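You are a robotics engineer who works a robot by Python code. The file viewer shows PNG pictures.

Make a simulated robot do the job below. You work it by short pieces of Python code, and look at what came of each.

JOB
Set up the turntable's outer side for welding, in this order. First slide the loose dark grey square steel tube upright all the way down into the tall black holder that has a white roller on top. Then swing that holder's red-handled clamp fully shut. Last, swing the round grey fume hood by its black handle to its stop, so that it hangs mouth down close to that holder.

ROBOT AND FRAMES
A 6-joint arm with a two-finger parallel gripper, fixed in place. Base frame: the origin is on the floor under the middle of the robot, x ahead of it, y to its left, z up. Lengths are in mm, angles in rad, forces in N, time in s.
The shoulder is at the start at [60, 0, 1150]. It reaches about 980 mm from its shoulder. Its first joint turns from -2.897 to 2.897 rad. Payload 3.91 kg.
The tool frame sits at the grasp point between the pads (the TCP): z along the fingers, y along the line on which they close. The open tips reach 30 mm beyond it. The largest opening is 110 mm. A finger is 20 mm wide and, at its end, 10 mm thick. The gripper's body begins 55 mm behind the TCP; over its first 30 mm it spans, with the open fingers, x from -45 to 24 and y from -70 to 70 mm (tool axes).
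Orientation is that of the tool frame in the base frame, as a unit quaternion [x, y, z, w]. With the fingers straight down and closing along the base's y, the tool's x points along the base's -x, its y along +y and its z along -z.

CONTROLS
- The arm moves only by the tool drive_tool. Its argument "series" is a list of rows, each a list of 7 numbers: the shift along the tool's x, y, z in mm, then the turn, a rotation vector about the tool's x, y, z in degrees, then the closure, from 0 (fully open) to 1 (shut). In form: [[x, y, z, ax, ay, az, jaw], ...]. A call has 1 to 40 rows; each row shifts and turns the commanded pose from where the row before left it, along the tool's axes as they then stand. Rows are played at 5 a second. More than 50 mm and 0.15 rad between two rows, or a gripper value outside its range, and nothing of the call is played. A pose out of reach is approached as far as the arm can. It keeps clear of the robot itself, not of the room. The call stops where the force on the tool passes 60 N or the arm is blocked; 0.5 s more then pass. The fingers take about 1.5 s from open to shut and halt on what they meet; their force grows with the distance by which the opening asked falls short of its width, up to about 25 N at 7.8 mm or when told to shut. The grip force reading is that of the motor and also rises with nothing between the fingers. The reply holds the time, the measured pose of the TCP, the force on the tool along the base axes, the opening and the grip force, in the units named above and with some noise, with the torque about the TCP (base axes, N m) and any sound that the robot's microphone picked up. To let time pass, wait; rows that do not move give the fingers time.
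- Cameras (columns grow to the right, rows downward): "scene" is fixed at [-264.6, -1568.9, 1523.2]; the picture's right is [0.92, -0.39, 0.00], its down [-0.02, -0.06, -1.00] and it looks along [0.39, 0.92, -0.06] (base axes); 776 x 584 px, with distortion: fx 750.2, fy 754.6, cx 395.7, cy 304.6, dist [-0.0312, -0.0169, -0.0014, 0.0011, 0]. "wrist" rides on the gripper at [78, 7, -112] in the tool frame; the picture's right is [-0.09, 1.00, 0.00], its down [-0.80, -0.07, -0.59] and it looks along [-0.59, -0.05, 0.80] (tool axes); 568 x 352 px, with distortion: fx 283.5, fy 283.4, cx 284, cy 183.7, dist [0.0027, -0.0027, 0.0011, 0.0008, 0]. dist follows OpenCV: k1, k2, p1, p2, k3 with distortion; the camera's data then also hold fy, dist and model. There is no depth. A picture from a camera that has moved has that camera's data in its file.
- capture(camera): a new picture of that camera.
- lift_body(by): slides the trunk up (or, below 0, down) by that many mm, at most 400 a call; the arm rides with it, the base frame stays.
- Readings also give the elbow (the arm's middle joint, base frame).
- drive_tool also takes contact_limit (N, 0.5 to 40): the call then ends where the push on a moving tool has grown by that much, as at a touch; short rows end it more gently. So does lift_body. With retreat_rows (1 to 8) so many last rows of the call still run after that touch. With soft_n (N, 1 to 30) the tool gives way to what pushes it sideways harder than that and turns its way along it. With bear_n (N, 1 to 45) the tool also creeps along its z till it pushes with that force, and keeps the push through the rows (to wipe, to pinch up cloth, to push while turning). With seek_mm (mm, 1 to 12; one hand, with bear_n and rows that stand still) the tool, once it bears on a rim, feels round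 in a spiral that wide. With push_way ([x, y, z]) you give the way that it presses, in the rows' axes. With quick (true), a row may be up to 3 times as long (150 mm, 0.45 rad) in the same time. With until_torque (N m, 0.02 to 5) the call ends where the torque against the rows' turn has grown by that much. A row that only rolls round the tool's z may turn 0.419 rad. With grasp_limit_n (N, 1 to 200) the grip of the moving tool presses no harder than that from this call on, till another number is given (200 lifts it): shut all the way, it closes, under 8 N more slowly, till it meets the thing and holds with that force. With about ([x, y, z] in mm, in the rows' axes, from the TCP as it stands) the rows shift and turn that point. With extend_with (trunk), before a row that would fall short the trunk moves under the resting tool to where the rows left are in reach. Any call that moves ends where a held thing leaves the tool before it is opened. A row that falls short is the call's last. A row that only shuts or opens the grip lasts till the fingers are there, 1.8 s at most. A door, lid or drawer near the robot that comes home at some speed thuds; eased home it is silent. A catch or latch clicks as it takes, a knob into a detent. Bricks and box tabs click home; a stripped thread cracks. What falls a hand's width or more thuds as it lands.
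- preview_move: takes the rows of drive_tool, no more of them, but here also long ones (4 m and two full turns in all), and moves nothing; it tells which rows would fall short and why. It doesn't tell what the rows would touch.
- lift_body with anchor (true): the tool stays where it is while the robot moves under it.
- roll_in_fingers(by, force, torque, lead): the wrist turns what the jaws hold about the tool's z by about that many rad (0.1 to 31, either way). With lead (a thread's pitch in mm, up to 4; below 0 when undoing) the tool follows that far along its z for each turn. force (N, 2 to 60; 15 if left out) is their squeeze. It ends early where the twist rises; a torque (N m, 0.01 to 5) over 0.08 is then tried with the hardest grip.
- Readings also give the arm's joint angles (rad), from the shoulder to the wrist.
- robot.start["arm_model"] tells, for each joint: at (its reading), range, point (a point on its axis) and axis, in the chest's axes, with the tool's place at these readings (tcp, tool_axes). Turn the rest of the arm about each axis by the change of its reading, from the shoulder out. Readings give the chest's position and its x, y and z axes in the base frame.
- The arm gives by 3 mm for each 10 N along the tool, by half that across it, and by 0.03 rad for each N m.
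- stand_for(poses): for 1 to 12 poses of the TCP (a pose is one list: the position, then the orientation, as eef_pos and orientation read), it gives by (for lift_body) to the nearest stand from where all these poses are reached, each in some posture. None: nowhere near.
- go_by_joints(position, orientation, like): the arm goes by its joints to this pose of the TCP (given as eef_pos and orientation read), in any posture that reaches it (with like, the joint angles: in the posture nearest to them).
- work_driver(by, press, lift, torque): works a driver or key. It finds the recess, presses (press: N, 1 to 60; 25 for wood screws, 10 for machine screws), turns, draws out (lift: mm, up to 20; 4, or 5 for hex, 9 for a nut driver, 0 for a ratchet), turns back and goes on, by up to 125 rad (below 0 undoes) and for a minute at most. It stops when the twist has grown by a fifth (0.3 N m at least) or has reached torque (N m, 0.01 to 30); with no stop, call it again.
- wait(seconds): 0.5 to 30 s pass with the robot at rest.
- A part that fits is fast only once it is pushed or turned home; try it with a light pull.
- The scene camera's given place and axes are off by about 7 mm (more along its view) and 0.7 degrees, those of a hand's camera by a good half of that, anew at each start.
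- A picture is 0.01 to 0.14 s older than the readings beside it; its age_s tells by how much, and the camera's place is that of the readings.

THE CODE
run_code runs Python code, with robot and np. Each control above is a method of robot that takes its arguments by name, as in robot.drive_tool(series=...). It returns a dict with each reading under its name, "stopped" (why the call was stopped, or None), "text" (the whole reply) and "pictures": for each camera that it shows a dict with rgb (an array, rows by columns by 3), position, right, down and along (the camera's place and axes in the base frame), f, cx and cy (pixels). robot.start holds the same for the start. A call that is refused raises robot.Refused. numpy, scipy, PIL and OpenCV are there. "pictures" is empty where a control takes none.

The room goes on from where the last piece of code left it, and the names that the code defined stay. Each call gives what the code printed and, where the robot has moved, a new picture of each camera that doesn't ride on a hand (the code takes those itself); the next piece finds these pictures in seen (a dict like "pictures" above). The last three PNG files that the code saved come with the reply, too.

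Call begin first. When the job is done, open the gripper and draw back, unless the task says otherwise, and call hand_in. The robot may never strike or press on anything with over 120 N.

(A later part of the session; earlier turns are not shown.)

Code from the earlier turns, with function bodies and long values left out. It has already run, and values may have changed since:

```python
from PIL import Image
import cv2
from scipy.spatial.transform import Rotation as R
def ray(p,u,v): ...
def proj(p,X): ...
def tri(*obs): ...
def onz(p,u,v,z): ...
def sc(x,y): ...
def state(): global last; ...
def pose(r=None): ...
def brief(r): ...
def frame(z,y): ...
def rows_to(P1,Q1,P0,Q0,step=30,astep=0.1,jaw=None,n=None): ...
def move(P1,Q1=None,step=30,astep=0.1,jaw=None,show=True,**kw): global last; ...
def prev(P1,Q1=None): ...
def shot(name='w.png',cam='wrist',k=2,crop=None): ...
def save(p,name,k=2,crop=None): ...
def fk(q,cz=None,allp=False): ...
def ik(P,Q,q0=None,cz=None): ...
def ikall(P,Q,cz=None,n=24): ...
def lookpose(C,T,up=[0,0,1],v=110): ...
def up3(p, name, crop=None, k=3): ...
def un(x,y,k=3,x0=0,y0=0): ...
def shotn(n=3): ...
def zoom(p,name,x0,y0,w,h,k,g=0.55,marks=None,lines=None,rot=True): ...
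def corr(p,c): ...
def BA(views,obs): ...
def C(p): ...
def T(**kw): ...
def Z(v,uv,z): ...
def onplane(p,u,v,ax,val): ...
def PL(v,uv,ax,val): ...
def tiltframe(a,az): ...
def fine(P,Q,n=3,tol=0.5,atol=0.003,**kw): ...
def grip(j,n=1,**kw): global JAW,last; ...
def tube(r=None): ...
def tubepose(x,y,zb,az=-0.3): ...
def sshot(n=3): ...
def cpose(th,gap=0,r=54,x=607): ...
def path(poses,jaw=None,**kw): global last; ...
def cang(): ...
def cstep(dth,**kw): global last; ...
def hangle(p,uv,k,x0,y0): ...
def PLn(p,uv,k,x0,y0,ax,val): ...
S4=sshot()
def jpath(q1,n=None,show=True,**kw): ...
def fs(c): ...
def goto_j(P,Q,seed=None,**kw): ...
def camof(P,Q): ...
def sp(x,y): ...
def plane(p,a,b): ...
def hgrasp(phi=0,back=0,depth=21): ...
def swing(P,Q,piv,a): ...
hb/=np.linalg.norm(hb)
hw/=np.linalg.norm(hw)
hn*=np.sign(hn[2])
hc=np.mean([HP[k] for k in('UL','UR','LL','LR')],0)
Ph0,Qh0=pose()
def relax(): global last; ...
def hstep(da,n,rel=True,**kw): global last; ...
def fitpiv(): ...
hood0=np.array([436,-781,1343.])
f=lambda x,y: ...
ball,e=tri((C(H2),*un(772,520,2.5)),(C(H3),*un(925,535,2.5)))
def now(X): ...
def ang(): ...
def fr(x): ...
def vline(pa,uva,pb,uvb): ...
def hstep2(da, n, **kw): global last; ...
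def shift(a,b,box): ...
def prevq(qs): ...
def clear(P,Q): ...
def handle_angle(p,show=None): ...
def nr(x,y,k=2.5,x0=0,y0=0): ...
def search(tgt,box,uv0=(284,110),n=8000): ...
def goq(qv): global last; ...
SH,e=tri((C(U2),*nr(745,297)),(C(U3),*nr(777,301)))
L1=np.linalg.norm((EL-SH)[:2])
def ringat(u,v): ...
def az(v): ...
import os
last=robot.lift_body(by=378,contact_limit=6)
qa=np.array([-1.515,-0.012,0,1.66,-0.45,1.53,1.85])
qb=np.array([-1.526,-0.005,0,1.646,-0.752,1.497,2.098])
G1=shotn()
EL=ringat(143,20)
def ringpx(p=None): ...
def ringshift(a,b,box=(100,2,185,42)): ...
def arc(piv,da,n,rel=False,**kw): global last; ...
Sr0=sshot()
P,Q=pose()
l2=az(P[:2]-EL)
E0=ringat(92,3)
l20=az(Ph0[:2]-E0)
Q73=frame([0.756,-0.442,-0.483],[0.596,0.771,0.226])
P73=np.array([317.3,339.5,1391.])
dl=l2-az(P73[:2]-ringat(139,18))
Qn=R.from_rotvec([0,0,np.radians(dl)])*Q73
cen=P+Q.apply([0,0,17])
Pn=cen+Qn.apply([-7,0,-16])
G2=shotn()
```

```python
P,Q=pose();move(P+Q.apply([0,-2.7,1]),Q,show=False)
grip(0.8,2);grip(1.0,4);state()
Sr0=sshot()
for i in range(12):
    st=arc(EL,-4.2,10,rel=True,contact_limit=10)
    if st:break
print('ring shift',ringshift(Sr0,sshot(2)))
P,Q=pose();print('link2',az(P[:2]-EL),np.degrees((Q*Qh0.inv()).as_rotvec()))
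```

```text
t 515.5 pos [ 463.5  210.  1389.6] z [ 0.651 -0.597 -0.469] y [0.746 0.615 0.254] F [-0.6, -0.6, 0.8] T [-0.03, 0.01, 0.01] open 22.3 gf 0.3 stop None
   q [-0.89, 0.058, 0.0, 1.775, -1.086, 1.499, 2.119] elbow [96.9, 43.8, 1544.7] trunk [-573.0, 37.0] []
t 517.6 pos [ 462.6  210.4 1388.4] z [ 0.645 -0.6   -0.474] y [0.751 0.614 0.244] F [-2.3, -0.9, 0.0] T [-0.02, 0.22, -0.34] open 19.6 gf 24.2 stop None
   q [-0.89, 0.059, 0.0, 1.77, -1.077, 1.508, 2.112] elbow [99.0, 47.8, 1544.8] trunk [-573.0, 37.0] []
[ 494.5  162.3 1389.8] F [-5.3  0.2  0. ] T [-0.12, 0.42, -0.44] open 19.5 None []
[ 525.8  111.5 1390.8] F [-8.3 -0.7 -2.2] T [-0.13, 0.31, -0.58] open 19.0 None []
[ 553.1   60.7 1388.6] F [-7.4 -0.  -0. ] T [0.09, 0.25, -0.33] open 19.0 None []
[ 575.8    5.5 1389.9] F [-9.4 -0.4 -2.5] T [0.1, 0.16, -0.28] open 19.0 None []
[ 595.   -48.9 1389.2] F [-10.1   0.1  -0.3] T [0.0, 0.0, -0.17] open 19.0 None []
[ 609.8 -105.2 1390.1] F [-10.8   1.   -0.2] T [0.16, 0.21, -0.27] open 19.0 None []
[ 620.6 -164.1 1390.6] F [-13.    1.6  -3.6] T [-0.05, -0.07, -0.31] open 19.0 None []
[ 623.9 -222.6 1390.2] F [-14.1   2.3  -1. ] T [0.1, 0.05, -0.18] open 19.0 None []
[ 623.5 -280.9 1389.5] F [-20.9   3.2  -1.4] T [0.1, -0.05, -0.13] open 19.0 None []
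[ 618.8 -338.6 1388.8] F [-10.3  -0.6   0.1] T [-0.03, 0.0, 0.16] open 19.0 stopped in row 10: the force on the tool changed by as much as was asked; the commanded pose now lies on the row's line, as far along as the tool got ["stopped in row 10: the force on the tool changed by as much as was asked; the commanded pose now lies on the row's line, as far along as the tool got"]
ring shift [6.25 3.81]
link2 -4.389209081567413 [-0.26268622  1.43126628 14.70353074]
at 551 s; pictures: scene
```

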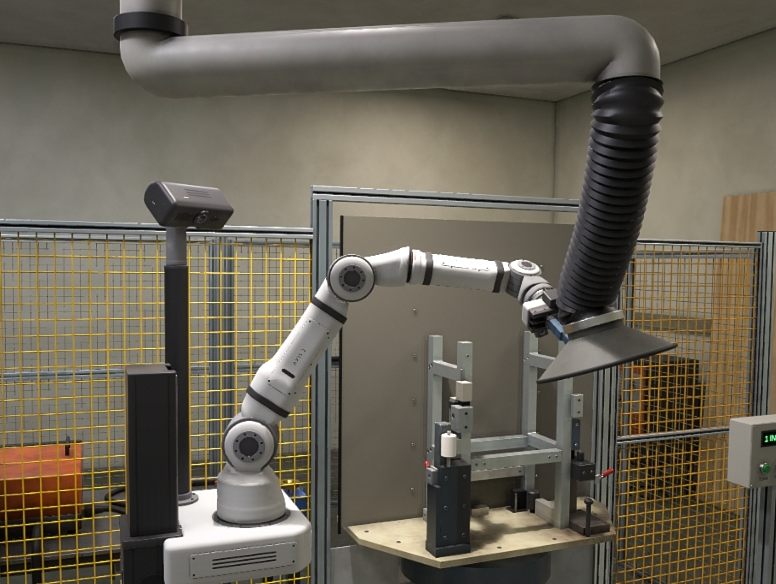

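```python
def torques():
    P=pose()[0];F=-np.array(last['mean force'] if 'mean force' in last else last['wrist_force'])[:2]
    cr=lambda a,b:a[0]*b[1]-a[1]*b[0]
    return round(cr((P[:2]-SH[:2])/1e3,F),1),round(cr((P[:2]-EL)/1e3,F),1)
def nudge(d,n=2,**kw):
    global last
    P,Q=pose();last=robot.drive_tool(series=[[*map(float,Q.inv().apply(np.array(d,float)/n)),0,0,0,1.0]]*n,**kw);st=last['stopped'];state()
    print(pose()[0],'F',np.round(last['mean force'] if 'mean force' in last else last['wrist_force'],1),'tau sh/el',torques(),st)
EL=ringat(149.3,24);print(EL,az(EL-SH[:2]),np.linalg.norm(pose()[0][:2]-EL))
Sr1=sshot();box=(105,4,192,46)
nudge([-2.5,0,0]);print(ringshift(Sr1,sshot(2),box))
for i in range(4):
    st=arc(SH[:2],0.3,4,contact_limit=8);print('   tau',torques(),'ring',ringshift(Sr1,sshot(2),box))
    if st or np.linalg.norm(last['wrist_force'])>14:break
```

```text
[-167.87543184 -260.52270826] -32.79954272964175 790.5405103757824
[ 618.8 -338.4 1388.8] F [-5.7 -0.6  1.6] tau sh/el (np.float64(4.1), np.float64(0.9)) None
[-0. -0.]
[ 620.7 -331.9 1390.7] F [-11.   -1.2  -0. ] T [-0.08, -0.22, 0.31] open 19.0 None []
   tau (np.float64(7.9), np.float64(1.7)) ring [0.04 0.08]
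[ 622.4 -323.2 1389.3] F [-13.8  -1.   -0.1] T [-0.01, -0.03, 0.46] open 19.0 None []
   tau (np.float64(9.0), np.float64(1.7)) ring [0.09 0.14]
at 556 s; pictures: scene
```

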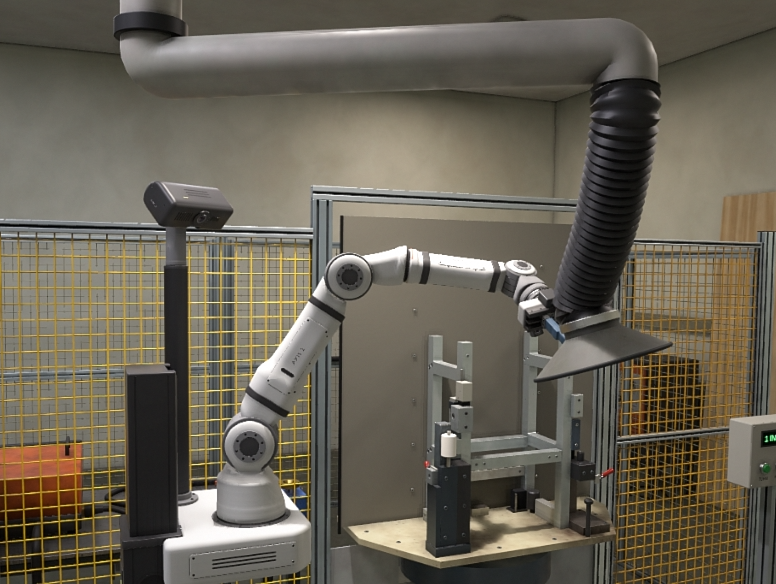

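```python
u2=lambda a:np.array([np.cos(np.radians(a)),np.sin(np.radians(a))])
L2=789.
def joints(H=None):
    H=pose()[0][:2] if H is None else np.array(H[:2]);d=H-SH[:2];D=np.linalg.norm(d)
    a1=az(d)-np.degrees(np.arccos((L1**2+D*D-L2**2)/(2*L1*D)));E=SH[:2]+L1*u2(a1)
    return a1,az(H-E),E
def jmove(d1,d2,n,rel=True,**kw):
    # d1: change of link 1, d2: change of link 2 (both in the base frame, degrees)
    global last,EL
    P0,Q0=pose();a1,a2,E=joints();rows=[];P,Q=P0,Q0
    F=np.array(last['wrist_force']);dz=np.clip(F[2]/6,-1,1)
    a=np.clip(np.array(last['ft_torque'])*0.02,-0.015,0.015) if rel else np.zeros(3)
    for i in range(n):
        s=(i+1)/n;P1=np.r_[SH[:2]+L1*u2(a1+d1*s)+L2*u2(a2+d2*s),P0[2]+dz*s];Q1=R.from_rotvec([0,0,np.radians(d2*s)])*R.from_rotvec(a*s)*Q0
        rows+=rows_to(P1,Q1,P,Q,n=1,jaw=1.0);P,Q=P1,Q1
    last=robot.drive_tool(series=rows,**kw);st=last['stopped'];tx=last['text']
    state();P,Q=pose();F=np.array(last['mean force'] if 'mean force' in last else last['wrist_force']);a1,a2,EL=joints()
    print(P,'a1 %.1f a2 %.1f el %.1f rot %.1f'%(a1,a2,a2-a1,np.degrees((Q*Qh0.inv()).as_rotvec())[2]),'F',F.round(1),'tau',[float(t) for t in torques()],'T',last['ft_torque'],'q1,2',last['joint angles'][:2],st and st[:30],[l for l in tx.split('\n') if l.split(':')[0] not in robot.start and 'mean' not in l and 'joints allow' not in l and 'stopped' not in l])
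    return st
print('start',joints(Ph0)[:2],'now',joints()[:2],'post',joints([244,405.3])[:2])
nudge([-4,0,0])
for i in range(5):
    st=jmove(-1.9,4.5,10,contact_limit=12)
    if st:break
```

```text
start (np.float64(-43.02905432027829), np.float64(-21.433774275131988)) now (np.float64(-32.27264906743794), np.float64(-5.05216284454584)) post (np.float64(-33.19666469985225), np.float64(58.24952728889883))
[ 622.4 -323.1 1389.3] F [-3.  -0.   1.6] tau sh/el (np.float64(1.7), np.float64(0.2)) None
[ 621.3 -309.  1389.6] a1 -32.6 a2 -3.7 el 28.8 rot 17.2 F [ 2.5 -0.1 -0.3] tau [-1.2, -0.1] T [0.05, -0.03, 0.0] q1,2 [0.234, 0.408] stopped in row 6: the force on []
at 559 s; pictures: scene
```

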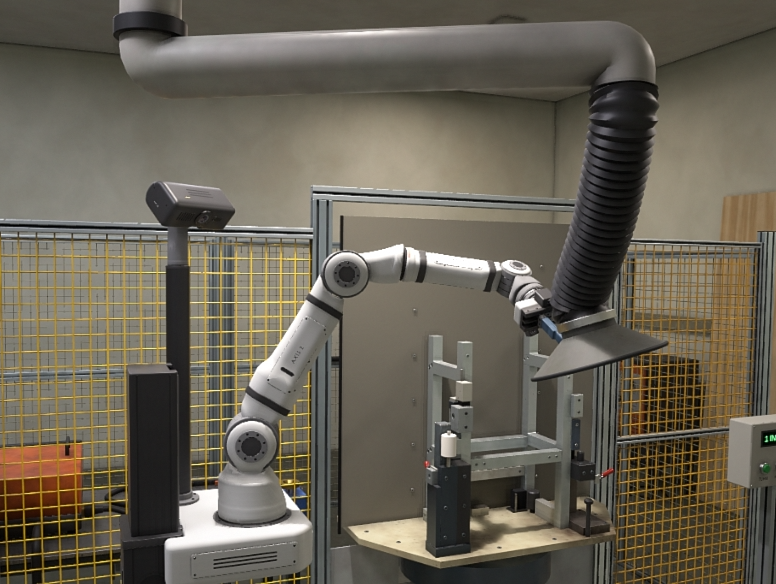

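```python
for i in range(5):
    st=jmove(-0.3,4.5,11,contact_limit=16)
    if st:break
if not st:
  for i in range(5):
    st=jmove(-1.75,0.6,10,contact_limit=14)
    if st:break
Sr2=sshot();zoom(Sr2,'s.png',30,0,170,80,4,g=0.7,rot=False)
```

```text
[ 625.1 -252.9 1390.1] a1 -32.3 a2 0.1 el 32.4 rot 21.4 F [12.2 -1.7  1.1] tau [-3.1, 1.3] T [0.06, -0.02, -0.08] q1,2 [0.136, 0.347] None []
[ 619.8 -193.9 1389.6] a1 -32.6 a2 4.7 el 37.3 rot 26.1 F [12.9 -1.4 -0.8] tau [-3.1, 2.0] T [-0.24, 0.08, -0.21] q1,2 [0.038, 0.283] None []
[ 610.1 -137.4 1389.8] a1 -32.9 a2 9.1 el 42.0 rot 30.6 F [10.5 -1.2 -2. ] tau [-2.0, 2.2] T [0.05, -0.03, 0.2] q1,2 [-0.07, 0.225] None []
[ 594.9  -79.8 1389.6] a1 -33.3 a2 13.7 el 46.9 rot 35.5 F [10.3 -0.4 -2.9] tau [-2.4, 2.2] T [0.0, -0.11, 0.2] q1,2 [-0.185, 0.168] None []
[ 574.1  -22.  1390.2] a1 -33.6 a2 18.4 el 52.0 rot 40.0 F [9.5 0.2 1.9] tau [-2.6, 2.2] T [0.05, 0.03, 0.26] q1,2 [-0.307, 0.12] None []
[ 555.6  -36.3 1390. ] a1 -35.4 a2 19.0 el 54.4 rot 40.7 F [8.8 0.  0.4] tau [-2.3, 2.2] T [0.03, -0.02, 0.13] q1,2 [-0.288, 0.061] None []
[ 537.7  -51.3 1390.7] a1 -37.1 a2 19.5 el 56.7 rot 41.5 F [ 8.  -0.3  1.4] tau [-1.7, 2.4] T [0.05, 0.1, 0.13] q1,2 [-0.265, 0.003] None []
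[ 518.3  -63.6 1390.1] a1 -38.9 a2 20.2 el 59.0 rot 42.0 F [ 7.9  0.2 -0.4] tau [-2.4, 2.0] T [-0.24, 0.04, 0.05] q1,2 [-0.244, -0.056] None []
[ 497.3  -75.1 1390.3] a1 -40.6 a2 20.9 el 61.6 rot 42.8 F [7.5 0.6 0.8] tau [-3.0, 1.7] T [-0.01, 0.03, 0.05] q1,2 [-0.223, -0.117] None []
[ 477.3  -90.8 1390.1] a1 -42.4 a2 21.3 el 63.7 rot 43.4 F [7.8 0.5 0.2] tau [-3.0, 1.9] T [-0.01, -0.06, -0.02] q1,2 [-0.197, -0.18] None []
at 590 s; pictures: scene, s.png
```

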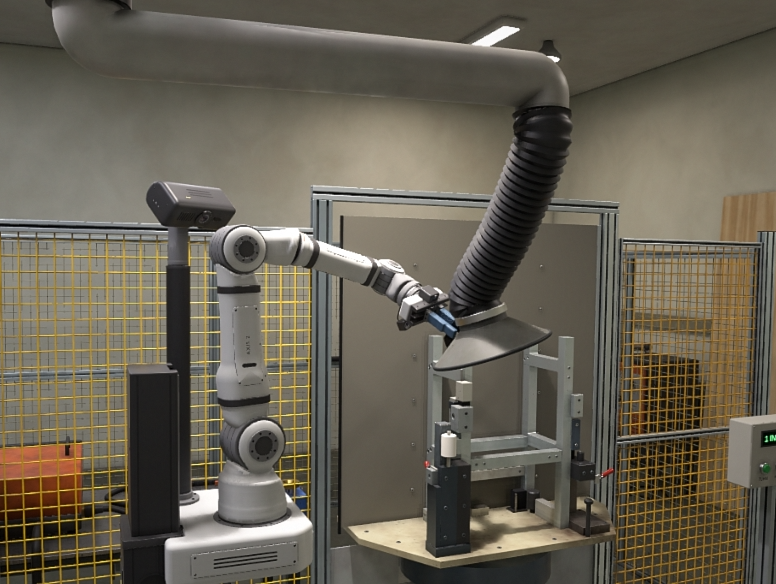

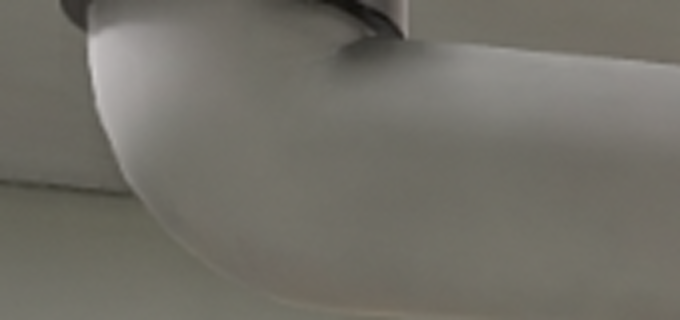

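```python
P0,Q0=pose();a1,a2,E=joints()
def at_j(b1,el,P=None,Q=None):
    b2=b1+el;Rz=R.from_rotvec([0,0,np.radians(b2-a2)]);H=np.r_[SH[:2]+L1*u2(b1)+L2*u2(b2),P0[2]]
    return H+Rz.apply((P0 if P is None else P)-P0),Rz*(Q0 if Q is None else Q)
barw=Q0.apply(Qh0.inv().apply(hb));cen=P0+Q0.apply([0,0,16])
def alt(rot,sk):
    Q=R.from_rotvec(barw*np.radians(sk))*Q0*R.from_rotvec([0,np.radians(rot),0]);return cen+Q0.apply([7*rot/23,0,0])-Q.apply([0,0,16]),Q
for b1 in(-41.6,-38):
  for rot,sk in[(0,0),(0,-18),(20,-18)]:
    Pa,Qa=alt(rot,sk);q=np.array(last['joint angles']);print('a1',b1,'rot',rot,'skew',sk)
    for el in(80,90,97,104,110):
        P,Q=at_j(b1,el,Pa,Qa);q,e=ik(P,Q,q)
        rows=rows_to(P,Q,P0,Q0,step=40,astep=0.12)
        t=robot.preview_move(series=rows)['text']
        hd=swing(hood0,Q0,[0,0],0)[0];hd=at_j(b1,el,P0+Q0.apply(Qh0.inv().apply(hood0-Ph0)))[0]
        print('   ',el,P.round(),q[[0,1,3,5]],e,'wrist',fk(q,allp=True)[5].round(),'hood',hd.round(),t[:70])
```

```text
a1 -41.6 rot 0 skew 0
    80 [ 369.  122. 1390.] [-0.94  -0.257  2.078  1.552] 0.0 wrist [ 239.  244. 1490.] hood [ 446.   38. 1344.] every row is in reach
    90 [ 275.  222. 1390.] [-1.371 -0.197  2.026  1.757] 0.0 wrist [ 125.  320. 1491.] hood [ 365.  152. 1344.] every row is in reach
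    97 [ 199.  282. 1390.] [-1.631 -0.109  1.944  1.862] 0.0 wrist [  38.  360. 1491.] hood [ 297.  223. 1344.] every row is in reach
    104 [ 116.  331. 1390.] [-1.852  0.002  1.828  1.939] 0.0 wrist [ -53.  390. 1491.] hood [ 221.  286. 1344.] would fall short: row 13, 14 (row 13: the arm would meet the robot's b
    110 [  41.  366. 1390.] [-2.014  0.11   1.702  1.993] 0.0 wrist [-133.  406. 1491.] hood [ 151.  331. 1344.] would fall short: row 14, 15, 16 (row 14: the arm would meet the robot
a1 -41.6 rot 0 skew -18
    80 [ 373.  125. 1391.] [-0.872 -0.099  1.91   1.774] 0.0 wrist [ 296.  280. 1499.] hood [ 446.   38. 1344.] every row is in reach
    90 [ 278.  226. 1391.] [-1.266 -0.058  1.868  1.938] 0.0 wrist [ 175.  365. 1500.] hood [ 365.  152. 1344.] every row is in reach
    97 [ 202.  285. 1391.] [-1.512  0.008  1.804  2.007] 6.7 wrist [  84.  409. 1497.] hood [ 297.  223. 1344.] would fall short: row 12 (row 12: joint 5 at its end (1 is at the shou
    104 [ 119.  335. 1391.] [-1.723  0.082  1.736  2.007] 28.5 wrist [  -6.  433. 1491.] hood [ 221.  286. 1344.] would fall short: row 11, 12, 13, 14 (row 11: joint 5 at its end (1 is
    110 [  43.  370. 1391.] [-1.888  0.16   1.653  2.007] 44.9 wrist [ -86.  446. 1486.] hood [ 151.  331. 1344.] would fall short: row 11, 12, 13, 14, 15, 16 (row 11: joint 5 at its e
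a1 -41.6 rot 20 skew -18
    80 [ 374.  125. 1390.] [-0.747 -0.152  1.821  1.657] 0.0 wrist [ 316.  237. 1551.] hood [ 446.   38. 1344.] every row is in reach
    90 [ 279.  225. 1390.] [-1.159 -0.135  1.805  1.793] 0.0 wrist [ 202.  326. 1551.] hood [ 365.  152. 1344.] every row is in reach
    97 [ 202.  285. 1390.] [-1.427 -0.075  1.746  1.869] 0.0 wrist [ 114.  376. 1551.] hood [ 297.  223. 1344.] every row is in reach
    104 [ 120.  335. 1390.] [-1.664  0.016  1.648  1.931] 0.0 wrist [  21.  414. 1552.] hood [ 221.  286. 1344.] would fall short: row 13, 14 (row 13: the arm would meet the robot's b
    110 [  44.  370. 1390.] [-1.843  0.115  1.533  1.98 ] 0.0 wrist [ -62.  438. 1551.] hood [ 151.  331. 1344.] would fall short: row 13, 14, 15, 16 (row 13: the arm would meet the r
a1 -38 rot 0 skew 0
    80 [ 372.  203. 1390.] [-1.067 -0.109  1.944  1.598] 0.0 wrist [ 234.  316. 1491.] hood [ 455.  123. 1344.] every row is in reach
    90 [ 272.  296. 1390.] [-1.426 -0.041  1.875  1.748] 0.0 wrist [ 116.  384. 1490.] hood [ 367.  232. 1344.] every row is in reach
    97 [ 192.  351. 1390.] [-1.649  0.038  1.787  1.833] 0.0 wrist [  27.  419. 1491.] hood [ 295.  299. 1344.] every row is in reach
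    104 [ 107.  395. 1390.] [-1.846  0.136  1.669  1.903] 0.0 wrist [ -65.  443. 1491.] hood [ 215.  356. 1344.] would fall short: row 14, 15, 16 (row 14: the arm would meet the robot
    110 [  30.  425. 1390.] [-1.997  0.233  1.544  1.956] 0.0 wrist [-146.  454. 1491.] hood [ 141.  397. 1344.] would fall short: row 14, 15, 16, 17, 18 (row 14: the arm would meet t
a1 -38 rot 0 skew -18
    80 [ 376.  205. 1391.] [-0.999  0.042  1.76   1.829] 0.0 wrist [ 289.  356. 1499.] hood [ 455.  123. 1344.] every row is in reach
    90 [ 275.  300. 1391.] [-1.337  0.095  1.696  1.956] 0.0 wrist [ 163.  433. 1500.] hood [ 367.  232. 1344.] every row is in reach
    97 [ 195.  355. 1391.] [-1.55   0.156  1.628  2.007] 7.7 wrist [  70.  469. 1497.] hood [ 295.  299. 1344.] would fall short: row 14 (row 14: joint 5 at its end (1 is at the shou
    104 [ 109.  400. 1391.] [-1.742  0.219  1.56   2.007] 27.5 wrist [ -24.  486. 1492.] hood [ 215.  356. 1344.] would fall short: row 13, 14, 15, 16 (row 13: joint 5 at its end (1 is
    110 [  32.  429. 1391.] [-1.894  0.285  1.481  2.007] 43.3 wrist [-105.  492. 1488.] hood [ 141.  397. 1344.] would fall short: row 12, 13, 14, 15, 16, 17, 18 (row 12: joint 5 at i
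a1 -38 rot 20 skew -18
    80 [ 377.  205. 1390.] [-0.894 -0.018  1.687  1.708] 0.0 wrist [ 312.  314. 1551.] hood [ 455.  123. 1344.] every row is in reach
    90 [ 276.  300. 1390.] [-1.246  0.018  1.646  1.811] 0.0 wrist [ 193.  395. 1551.] hood [ 367.  232. 1344.] every row is in reach
    97 [ 196.  355. 1390.] [-1.475  0.08   1.575  1.875] 0.0 wrist [ 102.  439. 1551.] hood [ 295.  299. 1344.] every row is in reach
    104 [ 110.  400. 1390.] [-1.683  0.167  1.468  1.936] 0.0 wrist [   7.  472. 1551.] hood [ 215.  356. 1344.] would fall short: row 14, 15, 16 (row 14: the arm would meet the robot
    110 [  32.  429. 1390.] [-1.845  0.259  1.346  1.99 ] 0.0 wrist [ -78.  491. 1551.] hood [ 141.  397. 1344.] would fall short: row 13, 14, 15, 16, 17, 18 (row 13: the arm would me
at 590 s; pictures: scene
```

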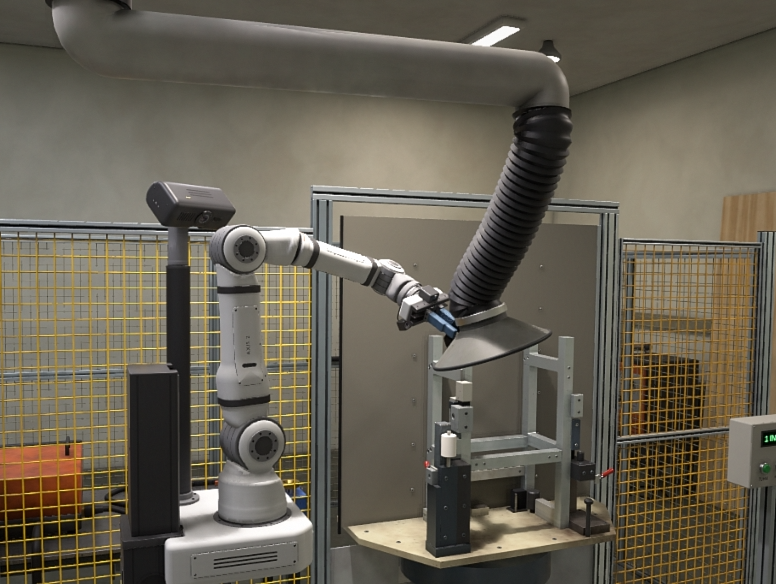

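```python
for i in range(6):
    st=jmove(0.3,4.3,11,contact_limit=12)
    if st:break
if not st:
  for i in range(6):
    st=jmove(0,1.5,7,contact_limit=7)
    if st:break
```

```text
[ 454.6  -32.4 1389.5] a1 -42.3 a2 25.8 el 68.0 rot 47.6 F [ 2.  -0.2  1.7] tau [-0.2, 0.8] T [0.01, 0.03, 0.1] q1,2 [-0.377, -0.225] None []
[ 428.4   24.2 1390.1] a1 -42.0 a2 30.2 el 72.2 rot 52.0 F [ 1.2 -0.9  0.4] tau [1.0, 1.1] T [0.02, 0.02, 0.0] q1,2 [-0.565, -0.25] None []
[ 399.    77.4 1388.7] a1 -41.8 a2 34.5 el 76.3 rot 56.3 F [0.4 0.1 0.9] tau [-0.2, 0.1] T [0.0, -0.01, 0.06] q1,2 [-0.764, -0.258] None []
[ 367.8  127.9 1390.3] a1 -41.4 a2 38.7 el 80.2 rot 60.7 F [ 2.  -0.3  1.3] tau [0.2, 1.2] T [-0.02, -0.01, 0.0] q1,2 [-0.956, -0.248] None []
[ 331.5  176.9 1390.7] a1 -41.1 a2 43.1 el 84.2 rot 64.9 F [ 0.8  0.4 -0.3] tau [-0.5, 0.2] T [-0.01, -0.04, -0.04] q1,2 [-1.141, -0.22] None []
[ 294.6  221.3 1389.8] a1 -40.8 a2 47.3 el 88.0 rot 69.2 F [ 0.4 -1.6 -5.2] tau [2.0, 1.1] T [0.03, -0.01, 0.05] q1,2 [-1.311, -0.178] None []
[ 278.6  235.6 1389.9] a1 -40.8 a2 48.8 el 89.6 rot 71.0 F [ 1.5  0.4 -4.6] tau [-0.5, 0.7] T [0.02, -0.07, 0.06] q1,2 [-1.37, -0.164] None []
[ 262.8  248.6 1389.1] a1 -40.8 a2 50.3 el 91.1 rot 72.4 F [4.  1.8 0.6] tau [-2.0, 1.6] T [-0.05, 0.05, 0.09] q1,2 [-1.429, -0.148] None []
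[ 246.4  262.2 1389.7] a1 -40.8 a2 51.9 el 92.6 rot 74.0 F [3.6 2.  0.2] tau [-2.1, 1.3] T [-0.03, 0.0, -0.11] q1,2 [-1.485, -0.131] None []
[ 229.1  274.7 1390.5] a1 -40.8 a2 53.4 el 94.2 rot 75.4 F [4.6 3.  0.3] tau [-3.1, 1.5] T [-0.07, -0.02, 0.04] q1,2 [-1.541, -0.113] None []
[ 212.2  287.1 1390.2] a1 -40.8 a2 54.9 el 95.7 rot 76.9 F [3.4 1.4 0.9] tau [-1.3, 1.5] T [-0.01, 0.0, 0.05] q1,2 [-1.592, -0.094] None []
[ 194.3  299.2 1389.7] a1 -40.8 a2 56.5 el 97.3 rot 78.5 F [4.8 2.4 0.6] tau [-2.2, 2.1] T [-0.08, 0.04, 0.09] q1,2 [-1.646, -0.072] None []
at 624 s; pictures: scene
```

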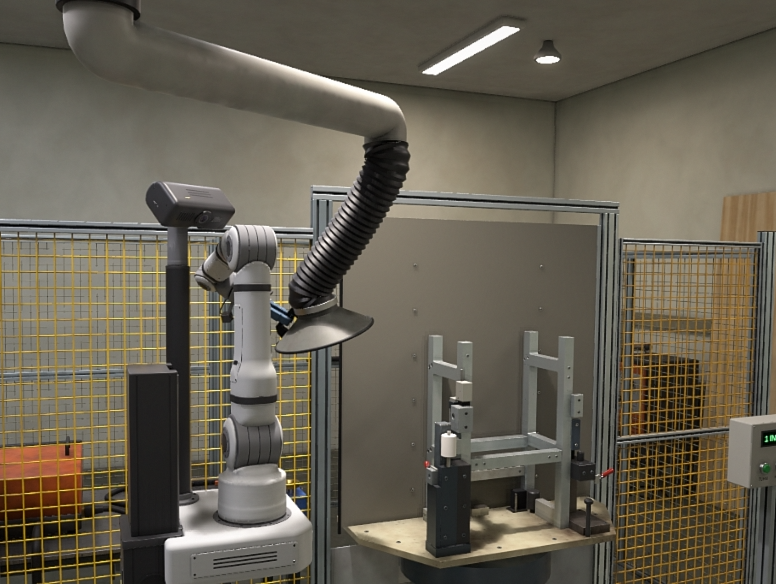

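```python
for i in range(5):
    el0=joints()[1]
    st=jmove(0,1.5,7,contact_limit=7)
    print('     wrist',fk(np.array(last['joint angles']),allp=True)[5].round(),last['joint angles'])
    if st or joints()[1]-el0<1.0:break
```

```text
[ 180.6  310.1 1390.3] a1 -40.7 a2 57.8 el 98.5 rot 79.7 F [ 7.  -0.4 -0.4] tau [1.1, 4.8] T [-0.02, -0.01, -0.06] q1,2 [-1.689, -0.052] None []
     wrist [  15.  381. 1490.] [-1.689, -0.052, 0.0, 1.885, -0.909, 1.878, 2.342]
[ 179.2  309.5 1390. ] a1 -40.8 a2 57.8 el 98.6 rot 80.0 F [6.5 1.4 0.8] tau [-0.9, 3.7] T [-0.08, 0.02, 0.05] q1,2 [-1.689, -0.051] stopped in row 3: the force on ["out of reach, approached as far as the arm can: row 3 (row 3: the arm would meet the robot's body; short by 3.0 mm and 0.0 rad)"]
     wrist [  15.  382. 1492.] [-1.689, -0.051, 0.0, 1.881, -0.909, 1.878, 2.34]
at 628 s; pictures: scene
```

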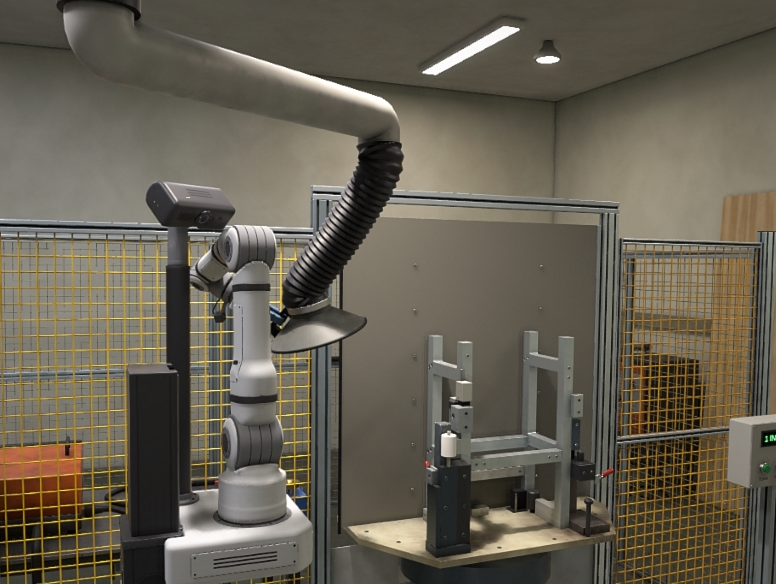

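```python
nudge([1.5,0,0])
P0,Q0=pose();a1,a2,E=joints();barw=Q0.apply(Qh0.inv().apply(hb));cen=P0+Q0.apply([0,0,16])
Pa,Qa=alt(23,0);print(ik(Pa,Qa));prev(Pa,Qa)
Se0=sshot()
grip(0.66,3)
move(Pa,Qa,step=3,astep=0.035,contact_limit=4);state();print(last['eef_pos'],Pa)
G3=shotn();zoom(C(G3),'a.png',150,100,270,250,3,g=0.6)
print(shift(Se0,sshot(),(350,105,415,180)))
```

```text
[ 179.2  309.5 1390. ] F [3.1 1.4 0.1] tau sh/el (np.float64(-1.2), np.float64(1.5)) None
(array([-1.585, -0.17 ,  0.   ,  1.844, -0.654,  1.655,  2.21 ]), 0.0)
every row is in reach
t 631.8 pos [ 178.8  310.7 1390.2] z [ 0.8   -0.35  -0.487] y [0.502 0.835 0.226] F [-0.5, -0.2, 0.4] T [-0.01, 0.0, 0.0] open 37.0 gf 0.1 stop None
   q [-1.686, -0.051, 0.0, 1.885, -0.909, 1.873, 2.342] elbow [56.1, 18.0, 1547.6] trunk [-573.0, 37.0] []
t 634.6 pos [ 181.4  308.5 1386.9] z [ 0.607 -0.158 -0.779] y [0.504 0.835 0.223] F [0.3, 0.2, 0.8] T [0.0, -0.02, 0.03] open 37.0 gf 0.0 stop None
   q [-1.58, -0.171, 0.0, 1.845, -0.653, 1.653, 2.206] elbow [62.4, -31.9, 1543.6] trunk [-573.0, 37.0] []
[181.3, 308.5, 1386.8] [ 179.97263844  309.37370488 1388.74907169]
[0.01 0.01]
at 635 s; pictures: scene, a.png
```

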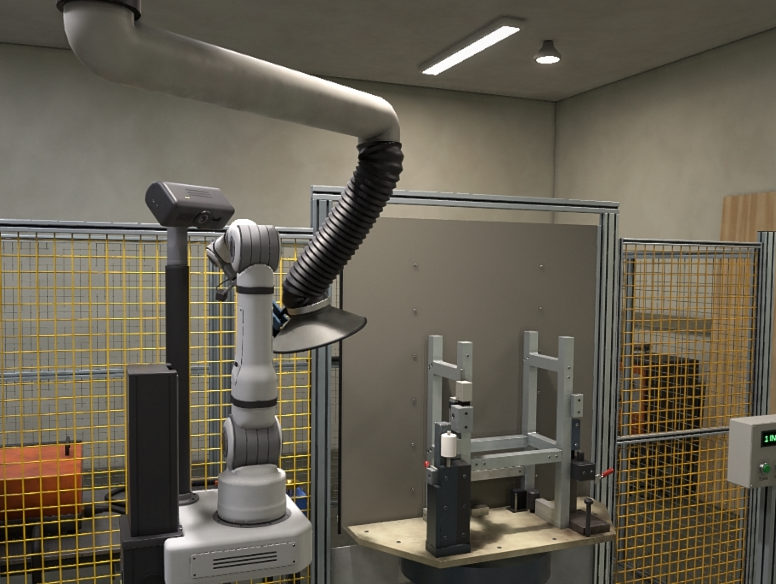

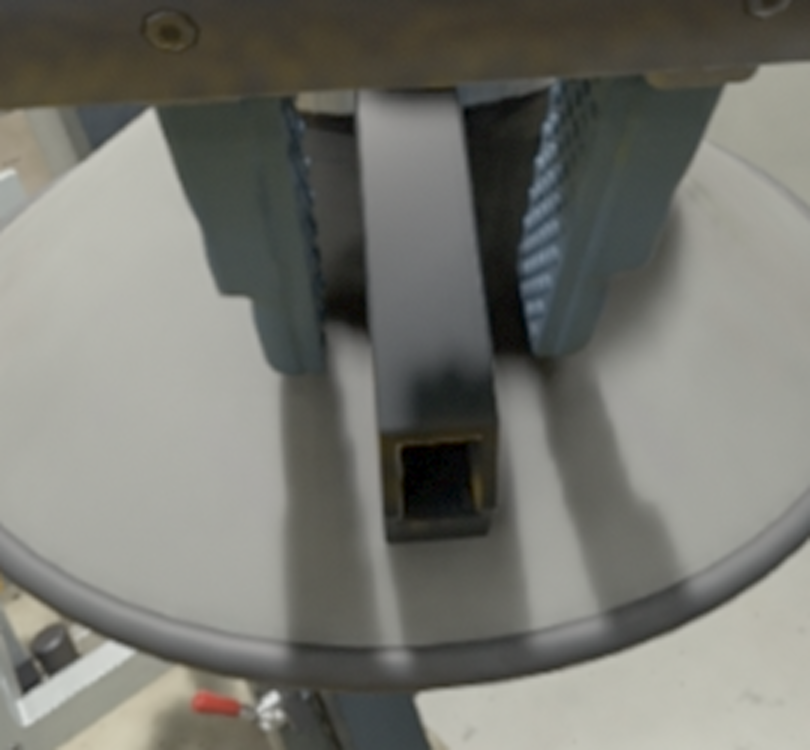

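```python
grip(0.8,2);grip(1.0,4);state()
def nudge(d,n=2,**kw):
    global last
    P,Q=pose();last=robot.drive_tool(series=[[*map(float,Q.inv().apply(np.array(d,float)/n)),0,0,0,1.0]]*n,**kw);st=last['stopped'];tx=last['text'];state()
    F=np.array(last['mean force'] if 'mean force' in last else last['wrist_force'])
    print(pose()[0],'F',F.round(1),'tau sh/el',[float(t) for t in torques()],st,[l for l in tx.split('\n') if l.split(':')[0] not in robot.start and 'mean' not in l and 'joints allow' not in l])
    return F
for i in range(8):
    F=nudge([-2,-0.15,0])
    if np.linalg.norm(F)>13:break
print('hose',shift(Se0,sshot(),(350,105,415,180)))
```

```text
t 636.4 pos [ 181.1  308.7 1386.5] z [ 0.607 -0.158 -0.779] y [0.504 0.835 0.223] F [-0.7, 0.1, -0.5] T [-0.02, 0.01, 0.02] open 22.1 gf 0.1 stop None
   q [-1.58, -0.169, 0.0, 1.845, -0.653, 1.653, 2.208] elbow [57.1, -28.5, 1546.5] trunk [-573.0, 37.0] []
t 638.4 pos [ 182.1  309.1 1387.8] z [ 0.607 -0.159 -0.779] y [0.505 0.833 0.224] F [2.2, 2.3, 0.8] T [0.01, 0.01, -0.04] open 19.0 gf 25.1 stop None
   q [-1.58, -0.171, 0.0, 1.845, -0.654, 1.653, 2.208] elbow [63.2, -30.1, 1549.6] trunk [-573.0, 37.0] []
[ 182.1  309.  1387.8] F [5.2 0.5 2.2] tau sh/el [-0.1, 3.3] None []
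[ 182.1  308.9 1387.8] F [11.6  3.7  3.2] tau sh/el [-2.9, 6.2] None []
[ 182.1  308.9 1387.8] F [15.5  2.   4.1] tau sh/el [-0.7, 9.5] None []
hose [ 0.12 -0.05]
at 642 s; pictures: scene
```

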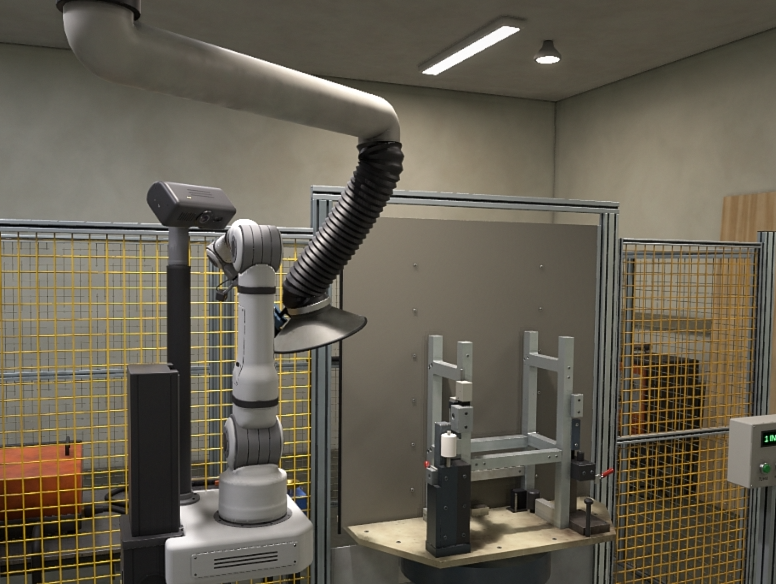

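```python
nudge([3.5,0.2,0])
st=jmove(-1.0,-1.0,8,rel=False,contact_limit=9)
print(last['joint angles'])
for i in range(4):
    F=nudge([-1.5,-0.1,0])
    if F[0]>7.5:break
Se1=sshot()
im=Image.new('RGB',(1360,320))
for i,p in enumerate((S4,Se1)):
    zoom(p,'t.png',30,0,170,80,4,g=0.7,rot=False);im.paste(Image.open('t.png'),(i*680,0))
os.remove('t.png');im.save('s.png')
```

```text
[ 182.1  308.9 1387.8] F [10.4  1.5  2.8] tau sh/el [-0.6, 6.3] None []
[ 183.7  289.3 1387.7] a1 -41.7 a2 56.6 el 98.3 rot 83.2 F [8.9 2.1 2.8] tau [-1.7, 4.9] T [0.01, 0.03, -0.04] q1,2 [-1.58, -0.213] None []
[-1.58, -0.213, 0.0, 1.883, -0.653, 1.667, 2.218]
[ 183.7  289.3 1387.7] F [12.2  0.4  2.8] tau sh/el [0.5, 7.9] None []
at 647 s; pictures: scene, s.png
```

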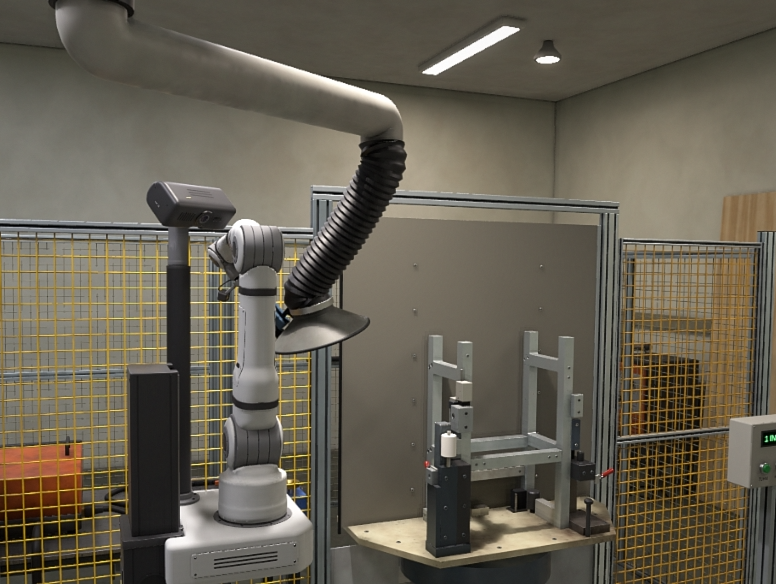

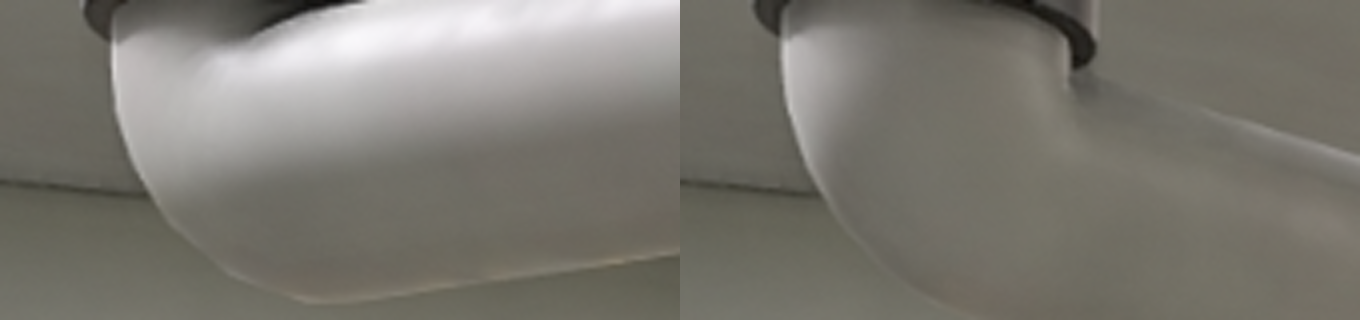

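```python
nudge([3.0,0.1,0])
Sf0=sshot();Pf,Qf=pose()
grip(0.6,4)
print('hose',shift(Sf0,sshot(),(350,105,415,180)))
P,Q=pose()
prev(P+Q.apply([0,0,-30]),Q)
hoodc=np.r_[at_j(*( (lambda j:(j[0],j[1]-j[0]))(joints(Pf)) ),P0+Q0.apply(Qh0.inv().apply(hood0-Ph0)))[0]]
rotN=R.from_rotvec([0,0,np.radians(joints(Pf)[1]-joints(Ph0)[1])])
hcN=np.r_[Pf[:2],1391]+rotN.apply(hc-Ph0)+[0,0,0];A=np.array([rotN.apply(hb),rotN.apply(hw),rotN.apply(hn)]);hoodc=np.r_[Pf[:2],1391]+rotN.apply(np.array([440,-783,1345])-Ph0)
print(hcN.round(),hoodc.round(),last['joint angles'],clear(P,Q))
```

```text
[ 183.7  289.3 1387.7] F [5.5 0.8 1.5] tau sh/el [-0.5, 3.2] None []
t 650.6 pos [ 183.5  289.5 1387.4] z [ 0.605 -0.17  -0.778] y [0.52  0.824 0.224] F [0.2, -0.3, -0.4] T [-0.03, -0.01, -0.03] open 44.3 gf 0.1 stop None
   q [-1.574, -0.211, 0.0, 1.883, -0.653, 1.662, 2.215] elbow [60.9, -46.1, 1548.3] trunk [-573.0, 37.0] []
hose [-0.01  0.  ]
would fall short: row 1 (row 1: the arm would meet the robot's body; short by 20.0 mm and 0.0 rad; no clear posture reaches the last pose from here; it does with the tool turned by [-0.157, 0.14, -0.157] rad about the base axes; with extend_with the robot looks for a place from which the rows are in reach)
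[ 190.  285. 1387.] [ 286.  237. 1345.] [-1.574, -0.211, 0.0, 1.883, -0.653, 1.662, 2.215] (11, 90, 1351)
at 651 s; pictures: scene
```

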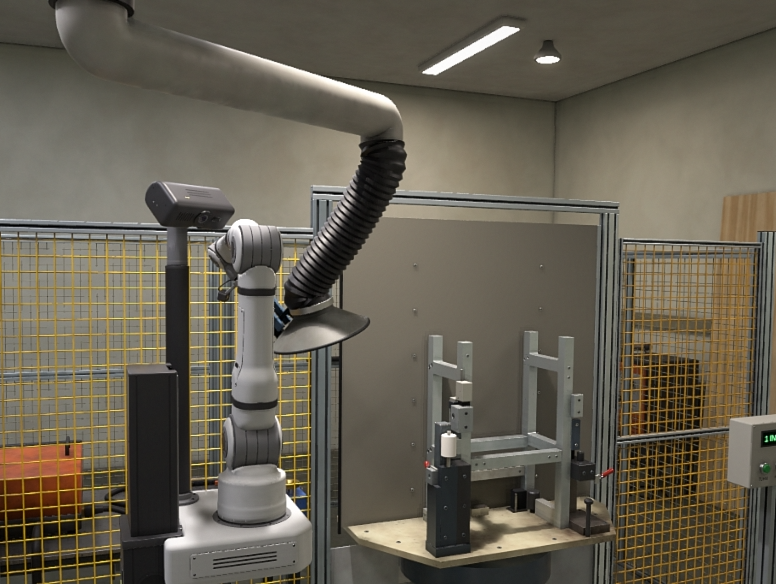

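```python
nax=rotN.apply(np.array([-0.118,0.292,0.95]));nax/=np.linalg.norm(nax)
ballN=np.r_[Pf[:2],1391]+rotN.apply(ball-Ph0)
hoseN=[np.r_[Pf[:2],1391]+rotN.apply(np.array(x)-Ph0) for x in([412,-766,1500],[390,-793,1549],[365,-825,1600],[338,-865,1664])]
def handpts(P,Q,w=22.2):
    f=[[x,s*y,z] for x in(-10,0,10) for s in(-1,1) for y,z in((w,30),(w+10,30),(w+19,12),(w,15),(w,0),(w,-20),(w+20,-20))]
    b=[[x,y,z] for x in(-28,24) for y in(-70,-35,0,35,70) for z in(-55,-85)]+[[-45,y,z] for y in(-25,0,25) for z in(-55,-85)]+[[78+x,7+y,-112+z] for x in(-18,18) for y in(-18,18) for z in(-18,18)]
    return P+Q.apply(f+b)
def clr(P,Q):
    X=handpts(P,Q);l=(X-hcN)@A.T
    dh=np.linalg.norm(np.maximum(np.abs(l-[-6,0,-15])-[42,9.6,15],0),axis=1).min()
    h=(X-hoodc)@nax;r=np.linalg.norm(X-hoodc-np.outer(h,nax),axis=1)
    a=np.array([129.,0]);b=np.array([52.,55]);v=np.c_[r,h]-a;t=np.clip(v@(b-a)/((b-a)@(b-a)),0,1);dc=np.linalg.norm(v-np.outer(t,b-a),axis=1).min()
    db=min(np.linalg.norm(X-c,axis=1).min()-56 for c in [ballN]+hoseN)
    return np.array([dh,dc,db]).round()
def trial(qs,dz=0):
    P0,Q0=pose();rows=[];qa=np.array(last['joint angles']);Pk,Qk=fk(qa);off=P0-Pk;cl=[]
    for qb in qs:
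        qb=np.array(qb,float);n=int(np.ceil(np.abs(qb-qa).max()/0.04))
        for i in range(n):
            P,Q=fk(qa+(qb-qa)*(i+1)/n);P=P+off;rows+=rows_to(P,Q,P0,Q0,n=1);P0,Q0=P,Q;cl.append(clr(P+[0,0,dz],Q))
        qa=qb
    cl=np.array(cl);print(len(rows),'min handle/cone/hose',cl.min(0),'last',cl[-1],P.round(),robot.preview_move(series=rows[:40])['text'][:110])
    return rows
print(clr(*pose()),[clr(pose()[0]+[0,0,dz],pose()[1]) for dz in(10,20,30)])
for dz in(0,30):
    trial([[-1.574,-0.16,0,1.80,-0.45,1.66,2.1],[-1.574,-0.10,0,1.76,-0.2,1.6,1.9],[-1.56,-0.05,0,1.73,0,1.55,1.6]],dz)
    trial([[-1.59,-0.19,0,1.83,-0.5,1.72,2.2],[-1.574,-0.10,0,1.76,-0.2,1.6,1.9],[-1.56,-0.05,0,1.73,0,1.55,1.6]],dz)
```

```text
[12. 10. 20.] [array([10., 16., 23.]), array([ 8., 22., 21.]), array([ 5., 29., 15.])]
21 min handle/cone/hose [ 8. 14. 25.] last [ 85. 110. 112.] [  64.  370. 1342.] would fall short: row 21 (row 21: the arm would meet the robot's body; short by 6.0 mm and 0.035 rad; no clear
20 min handle/cone/hose [ 0. 14. 25.] last [ 85. 110. 112.] [  64.  370. 1342.] would fall short: row 4 (row 4: the arm would meet the robot's body; short by 5.0 mm and 0.017 rad; no clear p
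21 min handle/cone/hose [ 6. 33. 22.] last [ 96. 115. 111.] [  64.  370. 1342.] would fall short: row 21 (row 21: the arm would meet the robot's body; short by 6.0 mm and 0.035 rad; no clear
20 min handle/cone/hose [10. 34. 22.] last [ 96. 115. 111.] [  64.  370. 1342.] would fall short: row 4 (row 4: the arm would meet the robot's body; short by 5.0 mm and 0.017 rad; no clear p
at 651 s; pictures: scene
```

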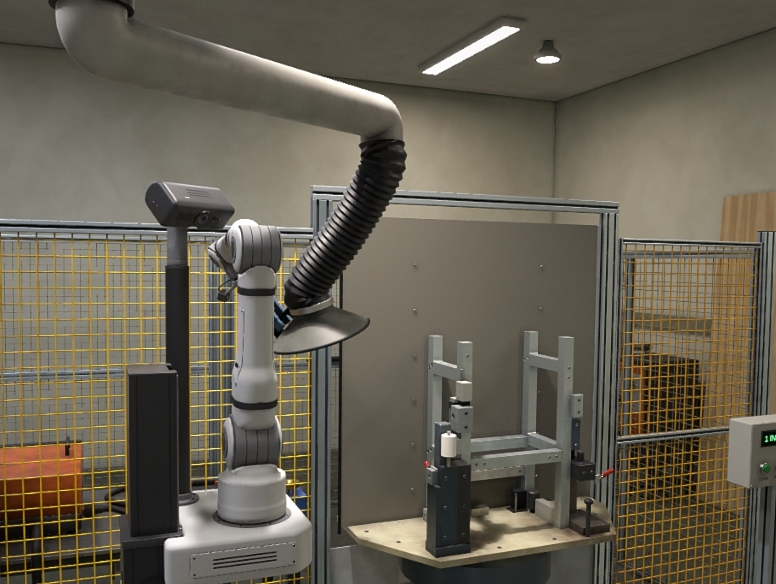

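```python
grip(0.48,2)
rows=trial([[-1.574,-0.16,0,1.80,-0.45,1.66,2.1],[-1.574,-0.10,0,1.76,-0.2,1.6,1.9],[-1.55,-0.08,0,1.76,-0.05,1.57,1.7]])
last=robot.drive_tool(series=rows,contact_limit=2.5);brief(last);state()
print('hose',shift(Sf0,sshot(),(350,105,415,180)))
P,Q=pose();X=handpts(P,Q,29);print('hand: nearest to hood axis',np.linalg.norm((X-hoodc)[:,:2],axis=1).min().round(),'ymax',X[:,1].max().round());print(fk(np.array(last['joint angles']),allp=True).round())
```

```text
t 652.4 pos [ 183.4  289.6 1388.1] z [ 0.605 -0.17  -0.778] y [0.52  0.824 0.224] F [0.2, -0.7, -0.6] T [-0.01, -0.03, 0.02] open 56.9 gf 0.0 stop None
   q [-1.574, -0.211, 0.0, 1.881, -0.653, 1.663, 2.215] elbow [60.9, -46.1, 1548.3] trunk [-573.0, 37.0] []
18 min handle/cone/hose [ 8. 14. 25.] last [ 76.  93. 104.] [  78.  354. 1343.] every row is in reach
t 658.2 pos [  75.5  354.4 1342.2] z [ 0.051 -0.104 -0.993] y [ 0.146  0.985 -0.095] F [0.0, 0.5, 0.0] T [0.0, 0.0, 0.02] open 56.9 gf 0.0 stop None
   q [-1.557, -0.086, 0.0, 1.77, -0.051, 1.562, 1.707] elbow [58.6, 4.3, 1551.6] trunk [-573.0, 37.0] []
hose [-0.02  0.02]
hand: nearest to hood axis 195.0 ymax 436.0
[[  60.    0.  988.]
 [  60.    0. 1148.]
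 [  60.  -10. 1267.]
 [  60.    3. 1550.]
 [  62.  125. 1574.]
 [  65.  375. 1545.]
 [  69.  368. 1476.]
 [  75.  354. 1342.]]
at 659 s; pictures: scene
```

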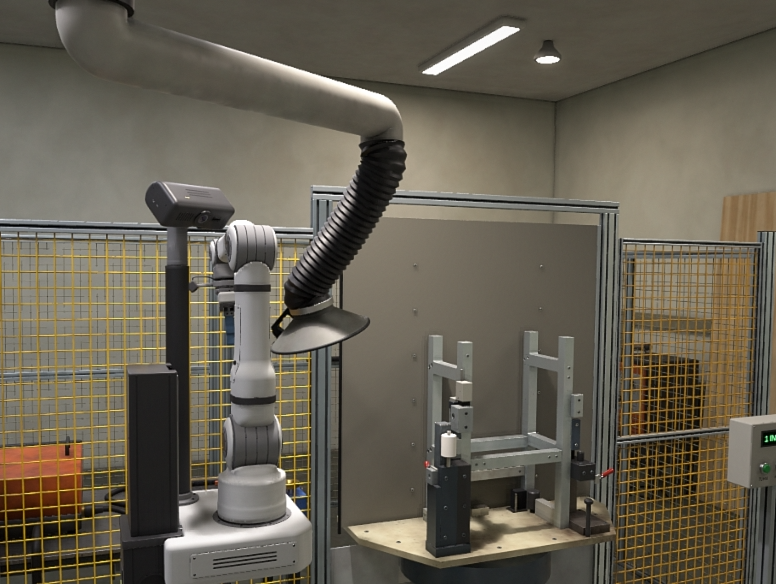

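```python
last=robot.lift_body(by=-400,contact_limit=6);brief(last);state()
print('hose',shift(Sf0,sshot(),(350,105,415,180)))
if last['chest position'][2]<770:
    q=np.array(last['joint angles']);q1=q.copy();q1[0]=0.6;q1[6]=0.0;q1[4]=0
    path(jpath(q1));state()
    grip(0.0,1)
last=robot.wait(seconds=5)
Sg=sshot();print('hose',shift(Sf0,Sg,(350,105,415,180)))
print('fixture',shift(S4,Sg,(500,440,615,545)),'holder',shift(S4,Sg,(425,470,475,560)))
zoom(Sg,'s.png',250,250,380,334,3.3,g=0.75,rot=False)
print('hood to holder, horizontal',np.linalg.norm(hoodc[:2]-[620,232]).round(),'tilt',np.degrees(np.arccos(nax[2])).round())
```

```text
t 684.2 pos [ 75.2 354.1 942.8] z [ 0.048 -0.104 -0.993] y [ 0.15   0.984 -0.095] F [0.4, -0.2, 0.4] T [0.01, 0.01, -0.01] open 56.9 gf 0.0 stop None
   q [-1.559, -0.086, 0.0, 1.77, -0.051, 1.562, 1.709] elbow [59.9, 5.3, 1151.9] trunk [-173.0, 437.0] []
hose [-0.01  0.02]
t 690.0 pos [ 352.8 -200.3  941.1] z [-0.087  0.063 -0.994] y [0.565 0.825 0.002] F [-0.6, 0.6, 0.4] T [0.0, 0.02, 0.02] open 56.9 gf 0.0 stop None
   q [0.6, -0.084, 0.0, 1.775, 0.003, 1.56, -0.002] elbow [60.3, -2.0, 1151.0] trunk [-173.0, 437.0] []
t 692.0 pos [ 353.1 -200.   941.4] z [-0.086  0.06  -0.994] y [0.563 0.826 0.001] F [0.7, 0.2, -0.5] T [-0.01, 0.0, -0.01] open 109.7 gf 0.0 stop None
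   q [0.597, -0.086, 0.0, 1.773, 0.0, 1.56, 0.002] elbow [60.3, -2.0, 1151.0] trunk [-173.0, 437.0] []
hose [-0.01  0.03]
fixture [0.01 0.02] holder [0.32 0.22]
hood to holder, horizontal 334.0 tilt 18.0
at 697 s; pictures: scene, s.png
```

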